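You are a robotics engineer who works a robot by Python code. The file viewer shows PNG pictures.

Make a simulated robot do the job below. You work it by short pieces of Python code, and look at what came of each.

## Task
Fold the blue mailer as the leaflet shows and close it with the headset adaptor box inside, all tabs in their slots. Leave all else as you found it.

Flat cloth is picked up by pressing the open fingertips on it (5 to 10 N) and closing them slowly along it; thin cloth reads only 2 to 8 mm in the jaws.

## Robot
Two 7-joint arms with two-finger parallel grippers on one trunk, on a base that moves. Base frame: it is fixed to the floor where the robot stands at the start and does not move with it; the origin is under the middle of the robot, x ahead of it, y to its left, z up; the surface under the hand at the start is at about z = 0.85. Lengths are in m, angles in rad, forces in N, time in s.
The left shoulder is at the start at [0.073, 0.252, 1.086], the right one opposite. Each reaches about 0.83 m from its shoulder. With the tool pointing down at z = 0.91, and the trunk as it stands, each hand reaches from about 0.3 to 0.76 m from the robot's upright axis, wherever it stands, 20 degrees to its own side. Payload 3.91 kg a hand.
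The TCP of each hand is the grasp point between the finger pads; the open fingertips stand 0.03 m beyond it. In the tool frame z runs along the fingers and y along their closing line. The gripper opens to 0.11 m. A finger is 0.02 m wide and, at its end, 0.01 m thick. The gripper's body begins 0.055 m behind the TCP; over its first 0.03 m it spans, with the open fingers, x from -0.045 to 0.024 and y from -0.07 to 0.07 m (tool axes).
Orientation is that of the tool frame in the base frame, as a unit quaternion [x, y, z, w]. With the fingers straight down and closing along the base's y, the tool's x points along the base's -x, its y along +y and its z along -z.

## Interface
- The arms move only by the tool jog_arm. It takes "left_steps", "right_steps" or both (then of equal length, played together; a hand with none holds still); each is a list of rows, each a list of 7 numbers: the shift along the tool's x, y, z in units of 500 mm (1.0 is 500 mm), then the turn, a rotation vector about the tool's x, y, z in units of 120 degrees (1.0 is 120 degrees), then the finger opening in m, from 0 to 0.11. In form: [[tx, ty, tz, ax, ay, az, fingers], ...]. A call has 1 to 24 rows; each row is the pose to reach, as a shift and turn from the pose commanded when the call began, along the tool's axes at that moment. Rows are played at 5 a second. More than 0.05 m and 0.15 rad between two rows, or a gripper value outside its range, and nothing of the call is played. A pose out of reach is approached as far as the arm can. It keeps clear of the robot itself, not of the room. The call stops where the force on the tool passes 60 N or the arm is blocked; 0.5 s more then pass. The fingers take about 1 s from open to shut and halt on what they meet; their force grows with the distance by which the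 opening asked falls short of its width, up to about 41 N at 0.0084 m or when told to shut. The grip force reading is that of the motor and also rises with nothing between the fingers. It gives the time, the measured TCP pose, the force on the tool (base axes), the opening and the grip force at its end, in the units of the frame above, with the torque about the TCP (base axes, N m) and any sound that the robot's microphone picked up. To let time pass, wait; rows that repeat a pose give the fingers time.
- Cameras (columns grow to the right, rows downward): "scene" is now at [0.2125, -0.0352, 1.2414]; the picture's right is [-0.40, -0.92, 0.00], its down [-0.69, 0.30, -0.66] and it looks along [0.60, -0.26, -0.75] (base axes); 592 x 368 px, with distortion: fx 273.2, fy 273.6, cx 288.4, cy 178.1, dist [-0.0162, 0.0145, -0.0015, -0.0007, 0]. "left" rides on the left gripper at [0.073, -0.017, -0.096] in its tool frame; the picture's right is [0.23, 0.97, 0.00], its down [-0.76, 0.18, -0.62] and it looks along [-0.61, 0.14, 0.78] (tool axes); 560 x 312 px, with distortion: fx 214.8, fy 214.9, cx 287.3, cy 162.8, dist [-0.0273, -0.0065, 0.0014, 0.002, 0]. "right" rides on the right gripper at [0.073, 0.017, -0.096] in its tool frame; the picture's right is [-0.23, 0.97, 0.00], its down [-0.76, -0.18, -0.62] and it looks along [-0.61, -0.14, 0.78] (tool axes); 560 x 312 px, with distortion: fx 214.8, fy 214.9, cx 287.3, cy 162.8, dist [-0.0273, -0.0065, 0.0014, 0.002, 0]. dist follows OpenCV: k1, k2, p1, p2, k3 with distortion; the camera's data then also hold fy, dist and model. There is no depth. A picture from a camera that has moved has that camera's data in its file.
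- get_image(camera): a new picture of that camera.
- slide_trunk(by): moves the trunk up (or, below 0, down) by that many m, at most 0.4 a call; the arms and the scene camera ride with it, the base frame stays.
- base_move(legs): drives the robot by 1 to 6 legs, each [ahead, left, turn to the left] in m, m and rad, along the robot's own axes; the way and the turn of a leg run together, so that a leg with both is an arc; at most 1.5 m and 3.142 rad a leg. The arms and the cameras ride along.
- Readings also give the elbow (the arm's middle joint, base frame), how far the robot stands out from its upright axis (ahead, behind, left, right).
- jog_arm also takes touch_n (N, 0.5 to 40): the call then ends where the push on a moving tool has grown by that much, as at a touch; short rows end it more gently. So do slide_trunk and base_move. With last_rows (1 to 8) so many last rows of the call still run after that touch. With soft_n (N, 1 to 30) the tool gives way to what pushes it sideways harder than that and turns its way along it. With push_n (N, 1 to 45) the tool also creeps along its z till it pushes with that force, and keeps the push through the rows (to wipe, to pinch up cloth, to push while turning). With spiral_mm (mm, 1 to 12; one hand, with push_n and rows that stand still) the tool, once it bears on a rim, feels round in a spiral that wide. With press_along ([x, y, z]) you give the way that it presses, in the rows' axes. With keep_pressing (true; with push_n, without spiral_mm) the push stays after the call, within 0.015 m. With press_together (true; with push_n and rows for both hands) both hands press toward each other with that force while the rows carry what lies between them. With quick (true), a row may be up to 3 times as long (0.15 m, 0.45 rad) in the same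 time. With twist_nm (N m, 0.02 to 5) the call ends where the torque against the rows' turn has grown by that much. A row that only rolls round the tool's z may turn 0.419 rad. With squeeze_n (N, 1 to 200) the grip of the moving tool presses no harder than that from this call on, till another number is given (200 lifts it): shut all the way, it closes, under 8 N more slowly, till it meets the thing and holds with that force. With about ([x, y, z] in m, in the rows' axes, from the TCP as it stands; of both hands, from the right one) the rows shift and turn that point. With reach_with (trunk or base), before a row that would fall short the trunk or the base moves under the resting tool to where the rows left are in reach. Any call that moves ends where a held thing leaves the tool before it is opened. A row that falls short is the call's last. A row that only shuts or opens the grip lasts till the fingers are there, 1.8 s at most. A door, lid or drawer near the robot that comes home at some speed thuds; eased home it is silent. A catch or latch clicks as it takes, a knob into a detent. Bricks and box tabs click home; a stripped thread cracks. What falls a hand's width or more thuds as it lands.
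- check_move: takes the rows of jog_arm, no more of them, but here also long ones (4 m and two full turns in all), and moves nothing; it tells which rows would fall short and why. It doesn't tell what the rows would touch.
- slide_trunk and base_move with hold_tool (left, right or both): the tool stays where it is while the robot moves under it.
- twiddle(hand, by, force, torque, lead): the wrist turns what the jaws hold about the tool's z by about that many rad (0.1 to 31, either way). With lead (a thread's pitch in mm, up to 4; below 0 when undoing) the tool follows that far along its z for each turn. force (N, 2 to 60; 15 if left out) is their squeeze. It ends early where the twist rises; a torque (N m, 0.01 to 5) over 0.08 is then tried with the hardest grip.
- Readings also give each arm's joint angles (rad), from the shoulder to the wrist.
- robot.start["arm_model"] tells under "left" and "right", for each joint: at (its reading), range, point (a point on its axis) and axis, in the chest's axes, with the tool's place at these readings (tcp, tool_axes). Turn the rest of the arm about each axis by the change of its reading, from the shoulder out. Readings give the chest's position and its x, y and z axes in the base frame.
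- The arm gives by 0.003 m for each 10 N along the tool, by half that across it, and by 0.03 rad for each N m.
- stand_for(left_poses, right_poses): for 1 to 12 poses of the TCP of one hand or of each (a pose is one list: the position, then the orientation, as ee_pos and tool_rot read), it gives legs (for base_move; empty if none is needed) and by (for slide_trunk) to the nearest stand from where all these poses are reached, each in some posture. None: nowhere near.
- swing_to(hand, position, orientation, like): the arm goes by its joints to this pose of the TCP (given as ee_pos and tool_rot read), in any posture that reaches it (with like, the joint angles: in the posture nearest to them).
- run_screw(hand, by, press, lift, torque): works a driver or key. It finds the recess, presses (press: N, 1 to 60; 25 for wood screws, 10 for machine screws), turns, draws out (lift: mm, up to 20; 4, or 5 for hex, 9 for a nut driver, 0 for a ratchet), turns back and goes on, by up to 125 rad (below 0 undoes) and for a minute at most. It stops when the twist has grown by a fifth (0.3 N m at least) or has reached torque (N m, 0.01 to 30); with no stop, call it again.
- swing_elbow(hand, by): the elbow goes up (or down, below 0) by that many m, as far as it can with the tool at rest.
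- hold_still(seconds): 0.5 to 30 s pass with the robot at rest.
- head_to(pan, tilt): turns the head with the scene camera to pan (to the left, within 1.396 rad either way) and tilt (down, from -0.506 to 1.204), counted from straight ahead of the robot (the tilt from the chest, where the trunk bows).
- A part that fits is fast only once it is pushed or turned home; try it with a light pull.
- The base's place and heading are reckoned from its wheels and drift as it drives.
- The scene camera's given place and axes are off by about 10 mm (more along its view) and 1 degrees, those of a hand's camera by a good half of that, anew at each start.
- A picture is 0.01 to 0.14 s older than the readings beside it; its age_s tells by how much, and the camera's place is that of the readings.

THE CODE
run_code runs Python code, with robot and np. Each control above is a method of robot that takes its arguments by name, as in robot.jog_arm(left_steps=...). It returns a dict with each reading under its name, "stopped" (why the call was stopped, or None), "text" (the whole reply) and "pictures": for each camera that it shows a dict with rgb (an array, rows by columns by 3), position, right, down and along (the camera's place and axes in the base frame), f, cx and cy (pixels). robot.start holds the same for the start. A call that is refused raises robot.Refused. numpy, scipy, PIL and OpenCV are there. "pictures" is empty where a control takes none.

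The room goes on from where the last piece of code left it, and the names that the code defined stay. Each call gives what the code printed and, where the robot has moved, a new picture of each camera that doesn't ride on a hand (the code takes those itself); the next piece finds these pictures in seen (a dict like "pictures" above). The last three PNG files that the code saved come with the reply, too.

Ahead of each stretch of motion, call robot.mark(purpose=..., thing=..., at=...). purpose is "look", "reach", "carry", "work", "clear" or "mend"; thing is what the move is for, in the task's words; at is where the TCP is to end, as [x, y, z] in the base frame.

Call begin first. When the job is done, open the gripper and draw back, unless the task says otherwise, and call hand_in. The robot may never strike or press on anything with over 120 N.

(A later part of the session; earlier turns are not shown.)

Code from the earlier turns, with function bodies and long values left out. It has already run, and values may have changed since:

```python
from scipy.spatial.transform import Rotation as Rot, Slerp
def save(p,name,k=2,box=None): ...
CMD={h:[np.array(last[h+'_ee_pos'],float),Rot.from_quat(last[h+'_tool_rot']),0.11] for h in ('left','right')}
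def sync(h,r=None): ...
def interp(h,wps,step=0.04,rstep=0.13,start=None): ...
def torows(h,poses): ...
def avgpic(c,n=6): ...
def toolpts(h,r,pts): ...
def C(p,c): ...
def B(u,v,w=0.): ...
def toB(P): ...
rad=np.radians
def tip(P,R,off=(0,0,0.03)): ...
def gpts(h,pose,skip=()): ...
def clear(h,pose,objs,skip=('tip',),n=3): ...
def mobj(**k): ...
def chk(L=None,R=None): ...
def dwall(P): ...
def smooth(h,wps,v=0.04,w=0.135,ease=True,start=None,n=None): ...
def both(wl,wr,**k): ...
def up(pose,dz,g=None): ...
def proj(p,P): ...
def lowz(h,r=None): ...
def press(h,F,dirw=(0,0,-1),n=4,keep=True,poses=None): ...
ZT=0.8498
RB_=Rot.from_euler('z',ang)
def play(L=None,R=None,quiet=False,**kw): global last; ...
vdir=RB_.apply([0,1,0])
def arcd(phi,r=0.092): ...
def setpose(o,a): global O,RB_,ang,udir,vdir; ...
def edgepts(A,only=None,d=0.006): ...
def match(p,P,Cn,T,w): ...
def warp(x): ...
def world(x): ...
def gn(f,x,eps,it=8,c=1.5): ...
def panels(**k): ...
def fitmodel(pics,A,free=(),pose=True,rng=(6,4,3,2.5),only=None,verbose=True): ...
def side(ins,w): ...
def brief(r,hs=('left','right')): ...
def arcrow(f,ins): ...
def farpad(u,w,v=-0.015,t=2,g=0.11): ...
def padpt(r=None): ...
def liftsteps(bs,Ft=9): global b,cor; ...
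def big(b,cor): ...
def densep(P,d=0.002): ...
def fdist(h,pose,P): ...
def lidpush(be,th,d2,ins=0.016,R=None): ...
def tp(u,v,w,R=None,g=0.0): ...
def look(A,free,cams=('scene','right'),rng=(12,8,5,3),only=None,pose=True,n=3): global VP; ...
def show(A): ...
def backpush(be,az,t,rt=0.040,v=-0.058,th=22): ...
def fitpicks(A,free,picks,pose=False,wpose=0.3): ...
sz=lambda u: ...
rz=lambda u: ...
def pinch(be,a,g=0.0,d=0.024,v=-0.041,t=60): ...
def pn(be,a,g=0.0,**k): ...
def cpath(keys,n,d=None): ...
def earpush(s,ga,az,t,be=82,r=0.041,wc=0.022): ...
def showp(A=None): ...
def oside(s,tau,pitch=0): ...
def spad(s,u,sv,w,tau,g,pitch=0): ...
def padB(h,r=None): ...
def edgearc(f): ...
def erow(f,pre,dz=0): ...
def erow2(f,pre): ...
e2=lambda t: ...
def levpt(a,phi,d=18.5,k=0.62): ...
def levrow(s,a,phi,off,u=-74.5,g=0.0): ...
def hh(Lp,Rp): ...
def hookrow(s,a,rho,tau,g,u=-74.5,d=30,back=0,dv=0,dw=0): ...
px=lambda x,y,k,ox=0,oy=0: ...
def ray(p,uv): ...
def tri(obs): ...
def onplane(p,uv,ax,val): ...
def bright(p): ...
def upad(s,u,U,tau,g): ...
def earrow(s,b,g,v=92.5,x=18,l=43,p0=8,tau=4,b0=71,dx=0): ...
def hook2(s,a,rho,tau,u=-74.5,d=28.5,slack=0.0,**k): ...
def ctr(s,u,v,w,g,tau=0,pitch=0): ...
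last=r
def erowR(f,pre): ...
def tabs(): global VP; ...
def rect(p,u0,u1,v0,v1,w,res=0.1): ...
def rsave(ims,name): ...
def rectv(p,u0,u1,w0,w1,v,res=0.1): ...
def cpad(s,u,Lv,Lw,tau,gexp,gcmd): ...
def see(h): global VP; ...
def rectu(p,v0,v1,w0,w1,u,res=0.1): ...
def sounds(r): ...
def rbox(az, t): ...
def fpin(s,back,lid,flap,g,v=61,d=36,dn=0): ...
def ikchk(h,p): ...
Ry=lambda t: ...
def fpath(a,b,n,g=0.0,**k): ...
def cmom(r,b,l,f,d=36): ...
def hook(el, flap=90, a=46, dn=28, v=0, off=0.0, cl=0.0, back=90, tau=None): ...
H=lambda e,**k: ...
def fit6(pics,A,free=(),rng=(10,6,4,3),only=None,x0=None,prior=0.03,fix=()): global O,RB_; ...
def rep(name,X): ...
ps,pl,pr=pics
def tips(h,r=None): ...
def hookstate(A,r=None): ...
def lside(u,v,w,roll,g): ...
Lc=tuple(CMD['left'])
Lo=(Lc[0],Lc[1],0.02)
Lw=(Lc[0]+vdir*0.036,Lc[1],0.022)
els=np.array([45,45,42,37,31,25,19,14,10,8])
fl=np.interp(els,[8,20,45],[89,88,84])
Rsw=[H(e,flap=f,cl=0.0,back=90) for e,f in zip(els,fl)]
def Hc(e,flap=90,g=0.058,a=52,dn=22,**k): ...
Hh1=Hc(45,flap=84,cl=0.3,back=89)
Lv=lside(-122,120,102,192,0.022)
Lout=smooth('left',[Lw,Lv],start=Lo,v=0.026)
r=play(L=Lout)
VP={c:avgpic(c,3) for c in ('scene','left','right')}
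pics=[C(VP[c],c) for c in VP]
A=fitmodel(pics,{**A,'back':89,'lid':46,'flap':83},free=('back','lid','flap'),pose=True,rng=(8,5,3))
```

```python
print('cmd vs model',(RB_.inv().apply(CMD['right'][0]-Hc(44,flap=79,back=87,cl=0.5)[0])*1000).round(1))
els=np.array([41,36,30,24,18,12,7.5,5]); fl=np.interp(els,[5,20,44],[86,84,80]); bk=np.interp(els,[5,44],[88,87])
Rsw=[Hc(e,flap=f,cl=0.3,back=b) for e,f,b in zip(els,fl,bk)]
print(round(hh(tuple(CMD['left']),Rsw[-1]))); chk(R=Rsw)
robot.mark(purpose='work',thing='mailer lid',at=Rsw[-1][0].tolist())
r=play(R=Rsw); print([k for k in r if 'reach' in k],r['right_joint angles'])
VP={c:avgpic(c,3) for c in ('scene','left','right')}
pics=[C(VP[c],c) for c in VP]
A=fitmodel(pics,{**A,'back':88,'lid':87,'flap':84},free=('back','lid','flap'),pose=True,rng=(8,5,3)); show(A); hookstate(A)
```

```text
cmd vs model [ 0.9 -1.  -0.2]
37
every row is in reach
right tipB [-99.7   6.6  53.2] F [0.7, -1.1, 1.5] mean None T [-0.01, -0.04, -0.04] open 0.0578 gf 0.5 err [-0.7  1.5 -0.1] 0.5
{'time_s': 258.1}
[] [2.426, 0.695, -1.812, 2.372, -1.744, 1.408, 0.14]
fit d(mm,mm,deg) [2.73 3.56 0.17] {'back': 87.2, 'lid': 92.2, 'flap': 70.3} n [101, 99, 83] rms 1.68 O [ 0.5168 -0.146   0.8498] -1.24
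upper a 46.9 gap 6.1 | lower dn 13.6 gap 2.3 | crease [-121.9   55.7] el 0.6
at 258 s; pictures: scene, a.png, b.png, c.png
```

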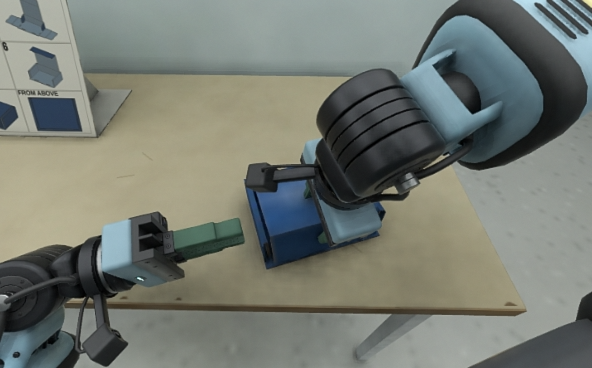

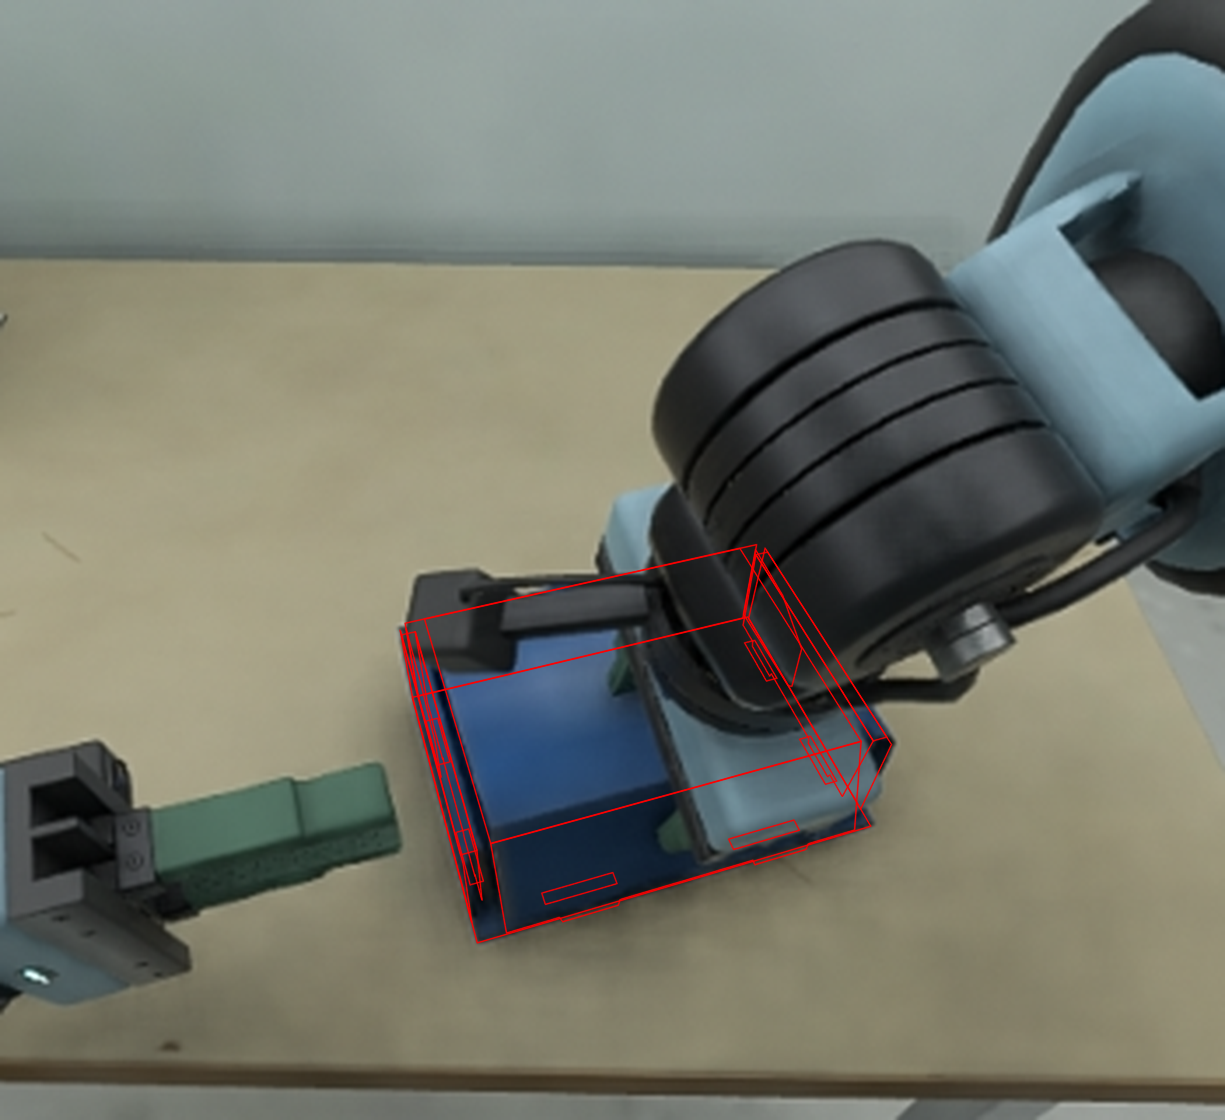

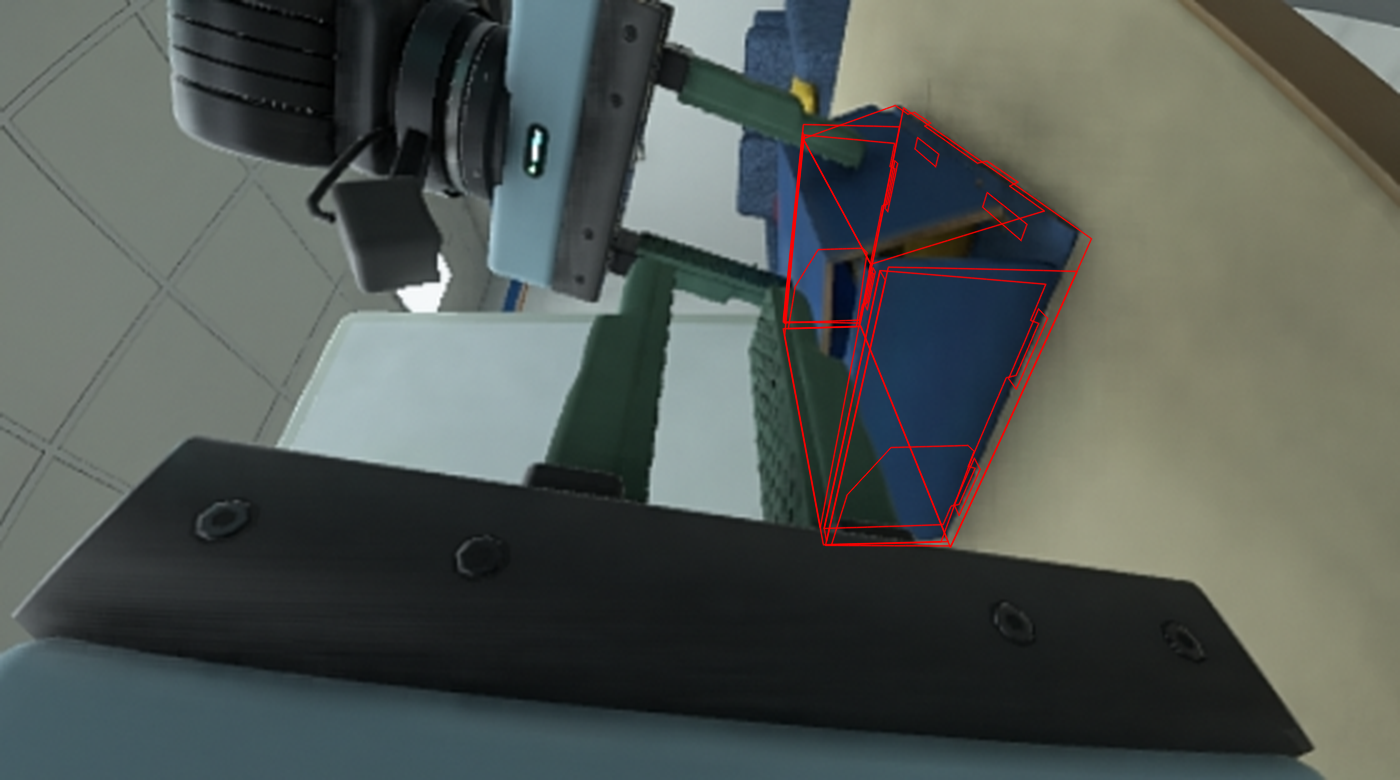

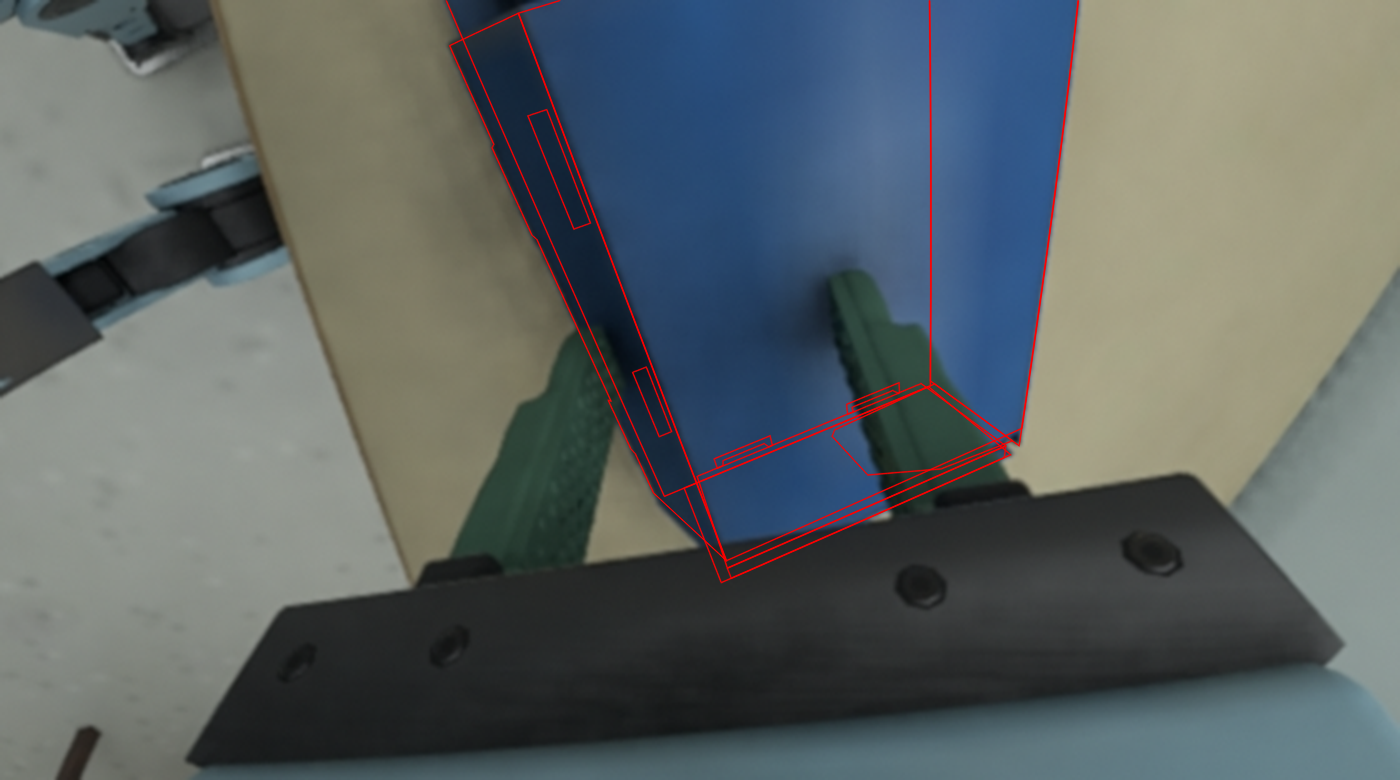

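```python
setpose(np.array([0.5141,-0.1495,ZT]),rad(-1.41))
ps,pl,pr=pics
A={**A,'back':87,'lid':88.5,'flap':79}; show(A)
save(bright(VP['left']),'l.png',9,(300,30,445,160))
save(bright(VP['scene']),'s.png',8,(240,165,395,280))
def edge(pl,a,b,k,ox,oy,v=81.2):
    P=onplane(pl,px(*a,k,ox,oy),1,v); Q=onplane(pl,px(*b,k,ox,oy),1,v); d=Q-P
    print('crease',P,'corner',Q,'len',np.linalg.norm(d).round(1),'dir',round(np.degrees(np.arctan2(d[2],d[0]))%360,1))
edge(pl,(826,254),(1003,211),2.5,0,0)
print(tips('right'))
```

```text
crease [-121.1   81.2   69. ] corner [-135.3   81.2   19.5] len 51.5 dir 254.0
[array([-72.3,   6.7,  62.4]), array([-127.2,    6.4,   44.1])]
at 258 s; pictures: c.png, l.png, s.png
```

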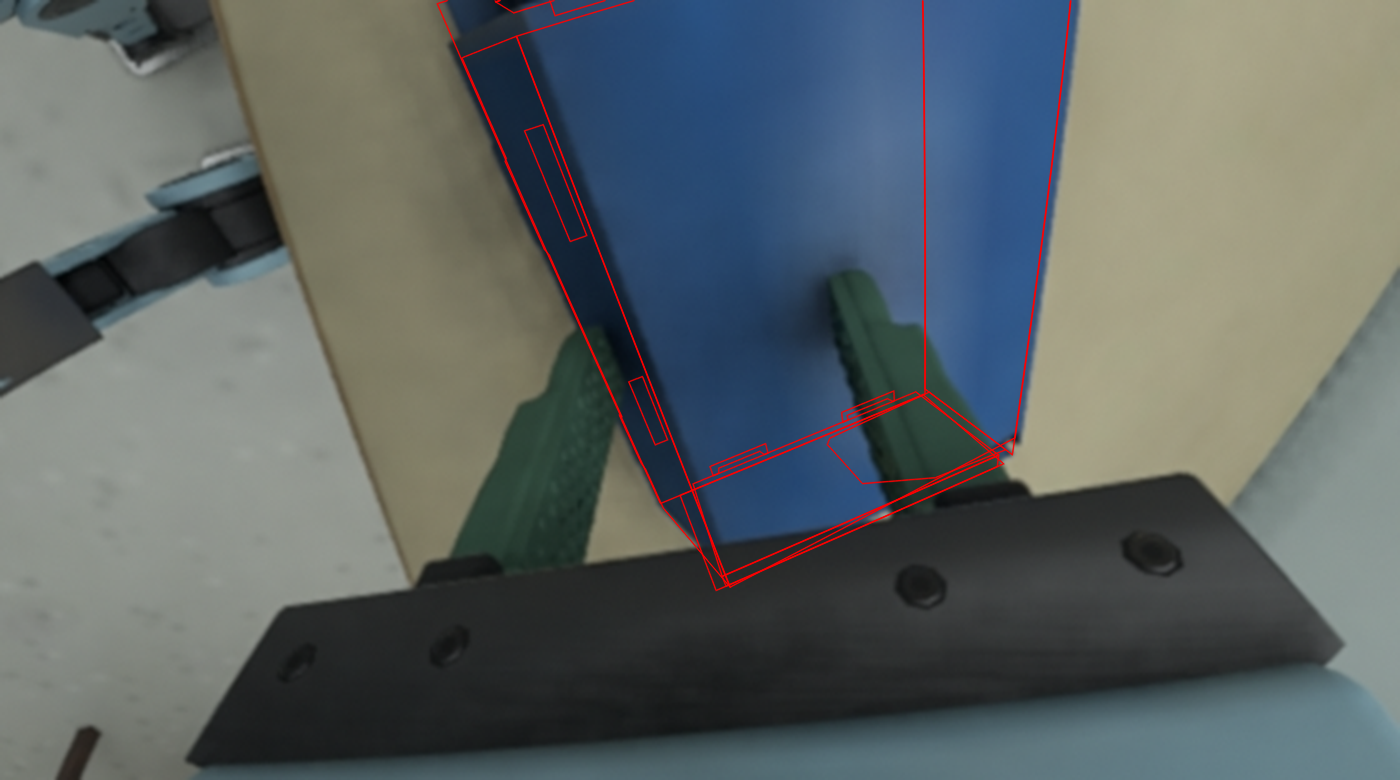

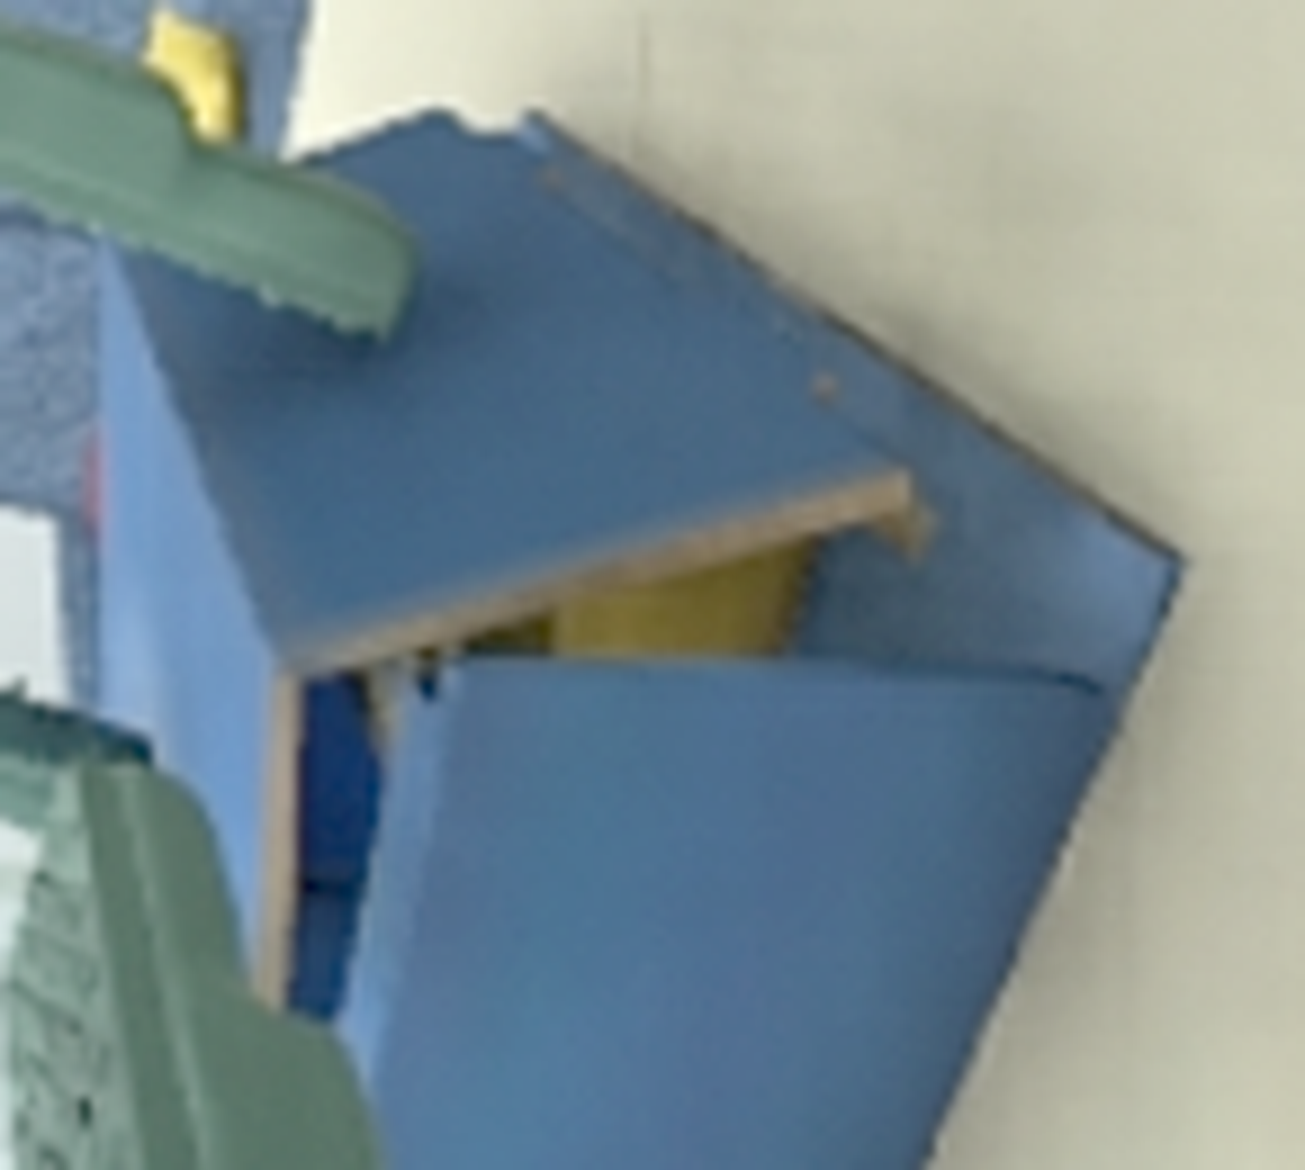

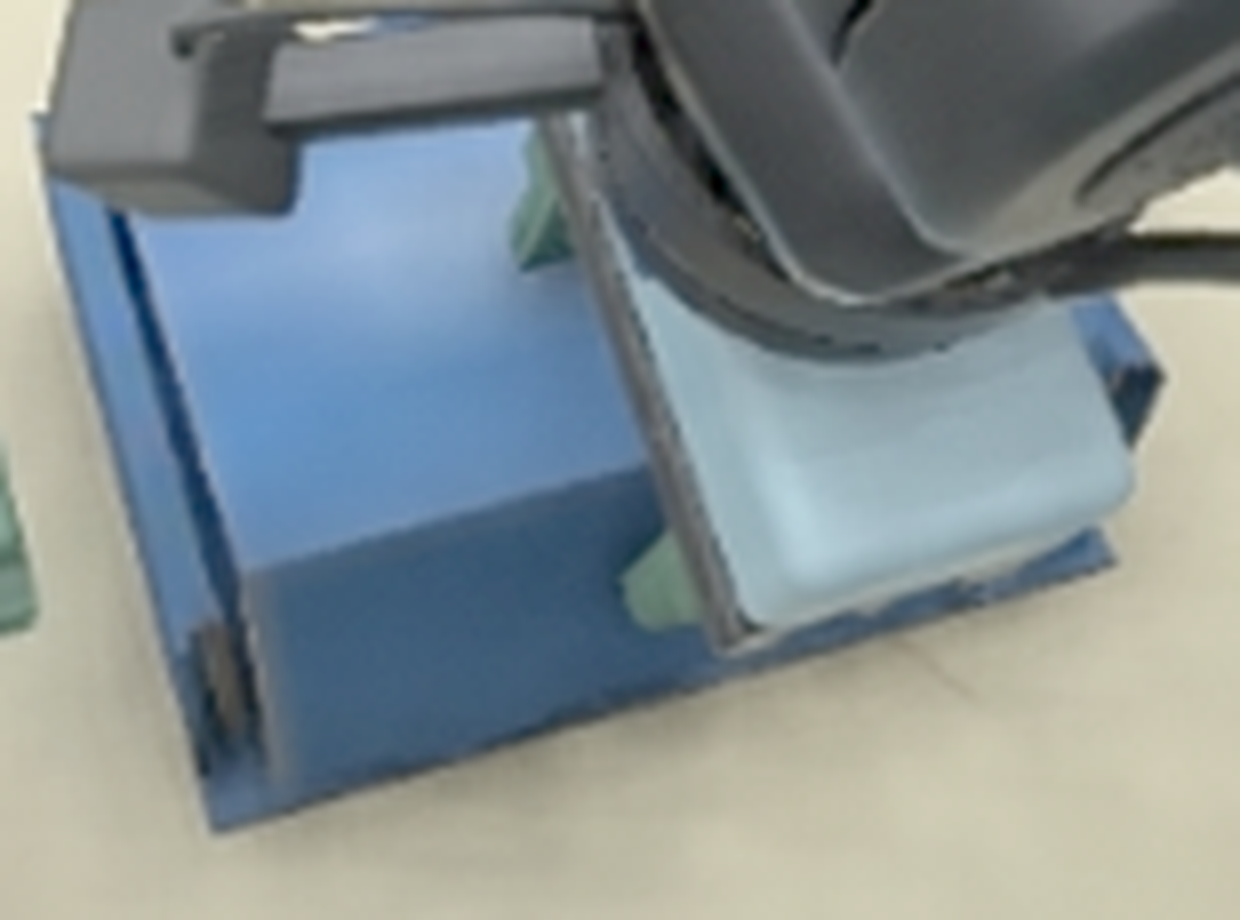

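```python
f=lambda a,v: onplane(pl,px(*a,9,300,30),1,v)
print('floor FL corner',f((1183,562),93.5),' far FR corner',f((535,113),-93.5))
print('wall top front (outer)',f((452,660),94.5),' wall bottom front',f((1112,690),94.5))
print('slot left end',f((932,520),61),f((915,556),61))
print('crease outer',f((277,660),81.2),' flap corner outer',f((905,470),81.2),'inner',f((905,505),81.2),' far corner',f((440,110),-81.2))
print('lid edge outer',f((262,990),81.2))
print('lower tip near corner',f((385,338),16.5))
print('scene crease',tri([(ps,px(250,570,8,240,165)),(pl,px(277,660,9,300,30))]),'floor',tri([(ps,px(215,830,8,240,165)),(pl,px(1183,562,9,300,30))]),tri([(ps,px(1112,560,8,240,165)),(pl,px(535,113,9,300,30))]))
print('flap corner',tri([(ps,px(285,780,8,240,165)),(pl,px(905,470,9,300,30))]))
```

```text
floor FL corner [-134.5   93.5    3.3]  far FR corner [-133.3  -93.5    2.9]
wall top front (outer) [-125.7   94.5   57.9]  wall bottom front [-124.5   94.5    5.2]
slot left end [-125.9   61.     5.8] [-122.5   61.     6.2]
crease outer [-119.7   81.2   68.5]  flap corner outer [-136.8   81.2   20.5] inner [-134.    81.2   19.6]  far corner [-135.3  -81.2   20.6]
lid edge outer [-86.7  81.2  65.3]
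lower tip near corner [-128.8   16.5   47.7]
scene crease (array([-120.2,   82.5,   68.8]), [0.1, 0.1]) floor (array([-135. ,   95.9,    5. ]), [0.3, 0.3]) (array([-133.4,  -89.8,    4.2]), [0.5, 0.5])
flap corner (array([-136.8,   82.5,   21.3]), [0.4, 0.4])
at 258 s; pictures: none, as the robot has not moved
```

```python
def twotip(U,Lw,v=5):
    U=np.array(U,float); Lw=np.array(Lw,float); y2=U-Lw; g=np.linalg.norm(y2); y2/=g; z2=np.array([y2[1],-y2[0]]); M=(U+Lw)/2
    y=np.array([y2[0],0,y2[1]]); z=np.array([z2[0],0,z2[1]]); R=RB_*Rot.from_matrix(np.c_[np.cross(y,z),y,z])
    return (tip(B(M[0]/1000,v/1000,M[1]/1000),R),R,g/1000)
def cmdtips(h='right'):
    p,R,g=CMD[h]; return [(toB(p+R.apply([0,s*g/2,0.03]))*1000).round(1) for s in (1,-1)]
print('cmd',cmdtips(),'meas',tips('right'))
Uc,Lc_=[t[[0,2]] for t in cmdtips()]
dU=np.array([-0.4,-5.2]); dL=np.array([1.0+3.8,-9.2])
T1=twotip(Uc+dU,Lc_+dL); print(T1[2]); 
rows=interp('right',[(*T1,3)]); chk(R=rows)
robot.mark(purpose='work',thing="mailer lid's tabs",at=T1[0].tolist())
r=play(R=rows); print(tips('right'))
def views():
    global VP,ps,pl,pr
    VP={c:avgpic(c,4) for c in ('scene','left','right')}; ps,pl,pr=[C(VP[c],c) for c in VP]
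    save(bright(VP['left']),'l.png',9,(300,30,445,160)); save(bright(VP['scene']),'s.png',8,(240,165,395,280)); save(bright(VP['right']),'r.png',5,(140,0,380,230))
views()
```

```text
cmd [array([-71.7,   5. ,  62.2]), array([-126.9,    5. ,   44.3])] meas [array([-72.3,   6.7,  62.4]), array([-127.2,    6.4,   44.1])]
0.05458580401532985
every row is in reach
right tipB [-97.4   6.9  44.7] F [-0.2, 0.7, 1.3] mean None T [-0.01, -0.02, 0.02] open 0.0548 gf 0.9 err [-0.4  1.8 -1.3] 0.3
{'time_s': 259.3}
[array([-72.3,   7. ,  55.8]), array([-122.5,    6.8,   33.7])]
at 259 s; pictures: scene, l.png, s.png, r.png
```

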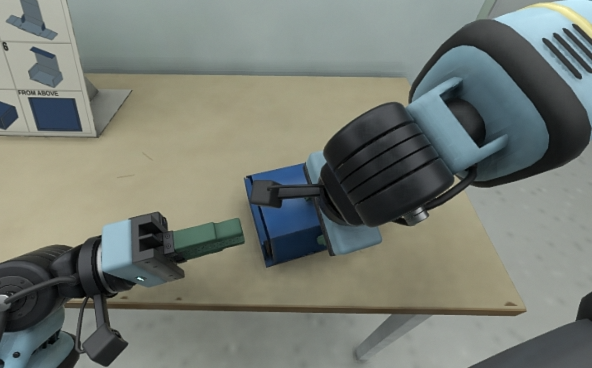

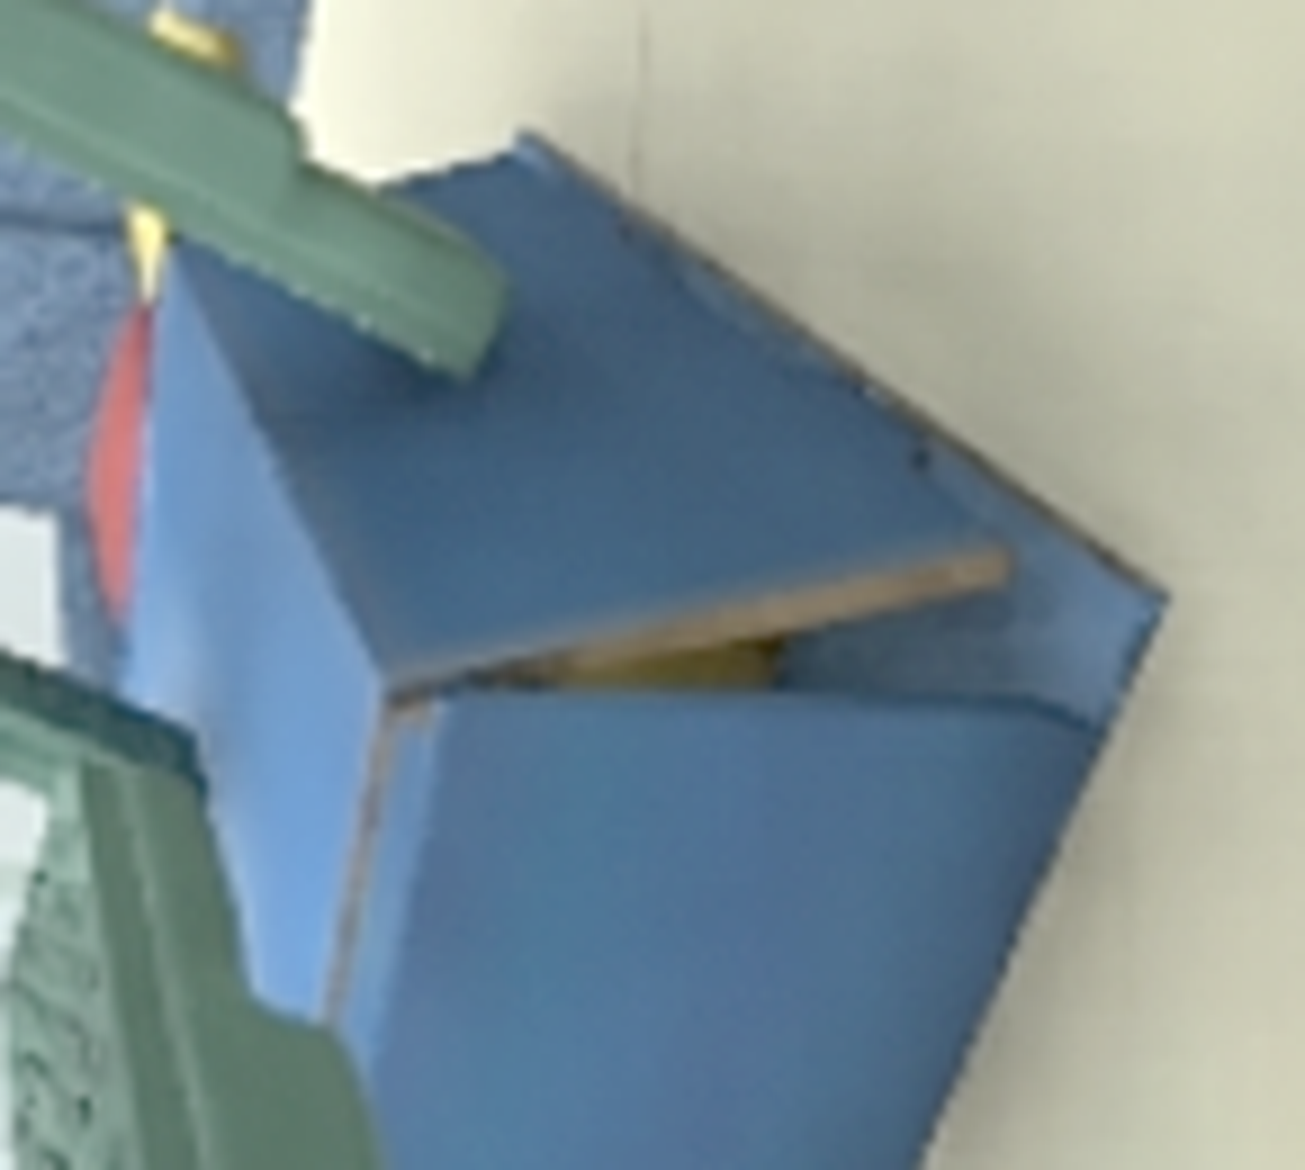

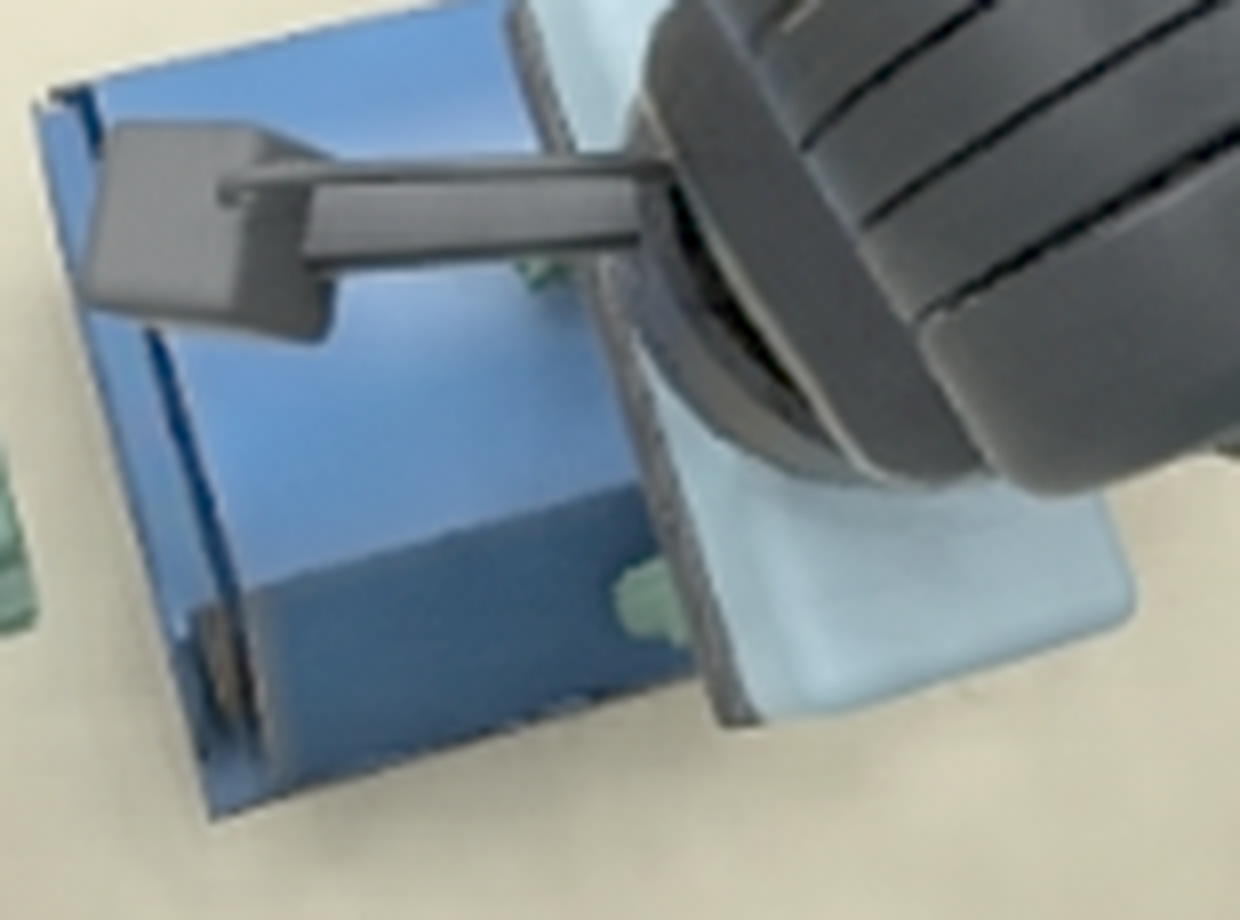

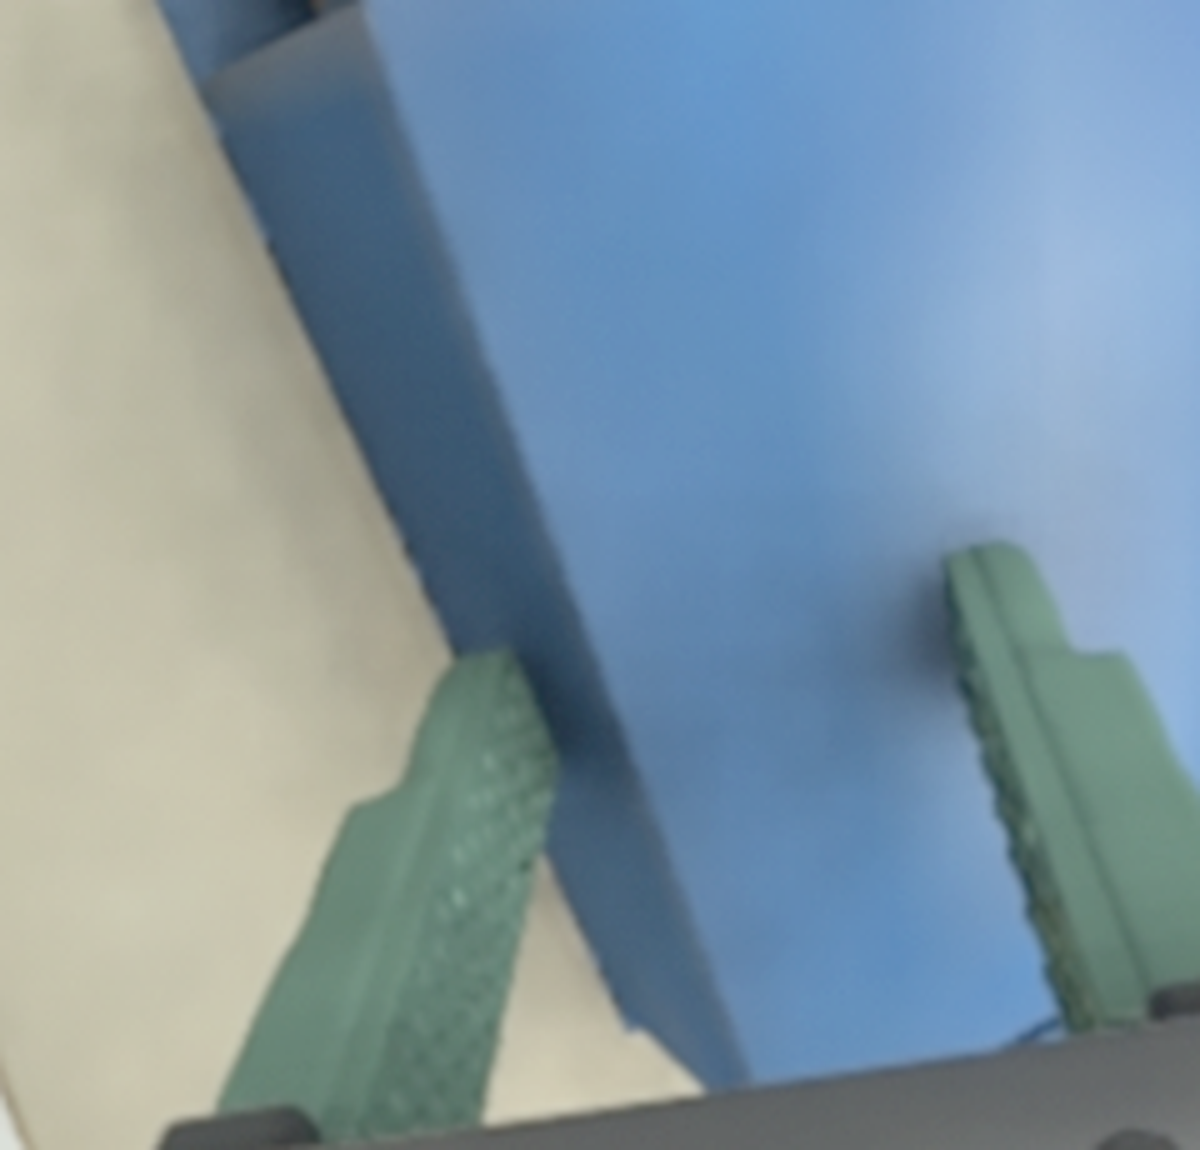

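```python
f=lambda a,v: onplane(pl,px(*a,9,300,30),1,v)
print('floor FL corner',f((1168,597),93.5),' far FR corner',f((527,133),-93.5))
print('wall top front (outer)',f((448,700),94.5),' wall bottom front',f((1100,725),94.5))
print('crease outer',f((383,682),81.2),' flap corner outer',f((1008,545),81.2),'inner',f((1008,580),81.2))
print('tab left end bottom',f((925,462),57))
print('lower tip near corner',f((468,380),16.5))
print('floor',tri([(ps,px(212,822,8,240,165)),(pl,px(1168,597,9,300,30))]),'crease',tri([(ps,px(245,592,8,240,165)),(pl,px(383,682,9,300,30))]))
r=robot.hold_still(seconds=0.5); print(r['right_mean force'],r['right_finger_force'])
```

```text
floor FL corner [-131.7   93.5    3.1]  far FR corner [-130.5  -93.5    3.4]
wall top front (outer) [-122.4   94.5   57.4]  wall bottom front [-121.5   94.5    4.8]
crease outer [-117.9   81.2   59. ]  flap corner outer [-131.    81.2    9.7] inner [-128.    81.2    8.6]
tab left end bottom [-129.8   57.     5.9]
lower tip near corner [-124.6   16.5   37.6]
floor (array([-132.9,   96.1,    4.9]), [0.2, 0.2]) crease (array([-118.9,   83.6,   59.7]), [0.0, 0.0])
[-0.32, 0.27, 0.71] 1.2
at 260 s; pictures: scene
```

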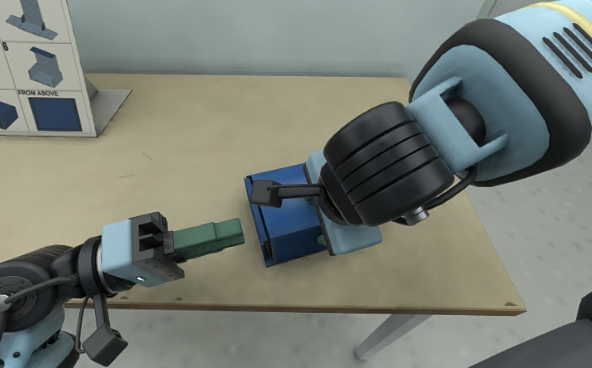

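```python
Uc,Lc_=[t[[0,2]] for t in cmdtips()]; print(Uc,Lc_)
g0=CMD['right'][2]*1000; tau0=np.degrees(np.arctan2(*(Uc-Lc_)[::-1])); print(tau0)
def piv(U,tau,g=g0): return twotip(U,U-g*e2(tau))
U1=Uc+[-0.3,-3.3]
rows=[piv(Uc+[-0.15,-1.6],tau0+1.0),piv(U1,tau0+2.0)]+[piv(U1,t) for t in np.linspace(tau0+2,tau0+10,6)[1:]]
print([ (toB(p[0]+p[1].apply([0,-p[2]/2,0.03]))*1000).round(1)[[0,2]] for p in rows])
t=robot.check_move(right_steps=torows('right',rows+[up(rows[-1],-0.015)]))['text']; print(t, round(hh(tuple(CMD['left']),rows[-1])))
```

```text
[-72.1  57. ] [-122.1   35.1]
23.653418757049593
[array([-121.9,   32.6]), array([-121.6,   30.1]), array([-120.9,   28.7]), array([-120.2,   27.4]), array([-119.5,   26. ]), array([-118.7,   24.7]), array([-117.8,   23.5])]
right hand would fall short: row 8 (row 8: joint 4 at its end (1 is at the shoulder); short by 0.008 m and 0.017 rad; the last pose is in reach with the trunk moved by 0.05 m; with reach_with the robot looks for a place from which the rows are in reach) 22
at 260 s; pictures: scene
```

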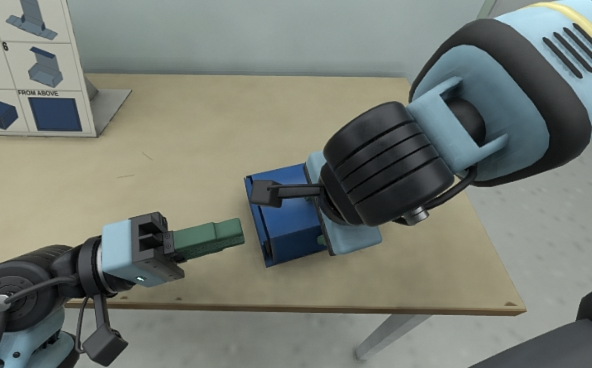

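```python
rows=[piv(Uc+[-0.15,-1.6],tau0+1.0),piv(U1,tau0+2.5),piv(U1,tau0+4.2),piv(U1,tau0+5.5),piv(U1,tau0+6.0,51.2),piv(U1,tau0+6.2,51.2)]
print([ (toB(p[0]+p[1].apply([0,-p[2]/2,0.03]))*1000).round(1)[[0,2]] for p in rows])
t=robot.check_move(right_steps=torows('right',rows+[up(rows[-1],-0.015)]))['text']; print(t)
if robot.check_move(right_steps=torows('right',rows))['text'].startswith('every'):
    robot.mark(purpose='work',thing="mailer lid's tabs",at=rows[-1][0].tolist())
    r=play(R=rows); print(tips('right'),r['right_joint angles'],[k for k in r if 'reach' in k]); views()
```

```text
[array([-121.9,   32.6]), array([-121.4,   29.6]), array([-120.7,   28.2]), array([-120.1,   27.1]), array([-116.9,   28.4]), array([-116.8,   28.2])]
every row is in reach
right tipB [-97.    7.1  43.1] F [-3.4, 0.2, 6.5] mean None T [0.02, 0.05, -0.01] open 0.0522 gf 4.1 err [-2.4  1.8  2.1] 0.5
{'time_s': 261.3}
[array([-74.3,   7.2,  56.1]), array([-119.6,    7. ,   30.1])] [2.431, 0.67, -1.883, 2.498, -2.016, 1.449, 0.325] []
at 261 s; pictures: scene, l.png, s.png, r.png
```

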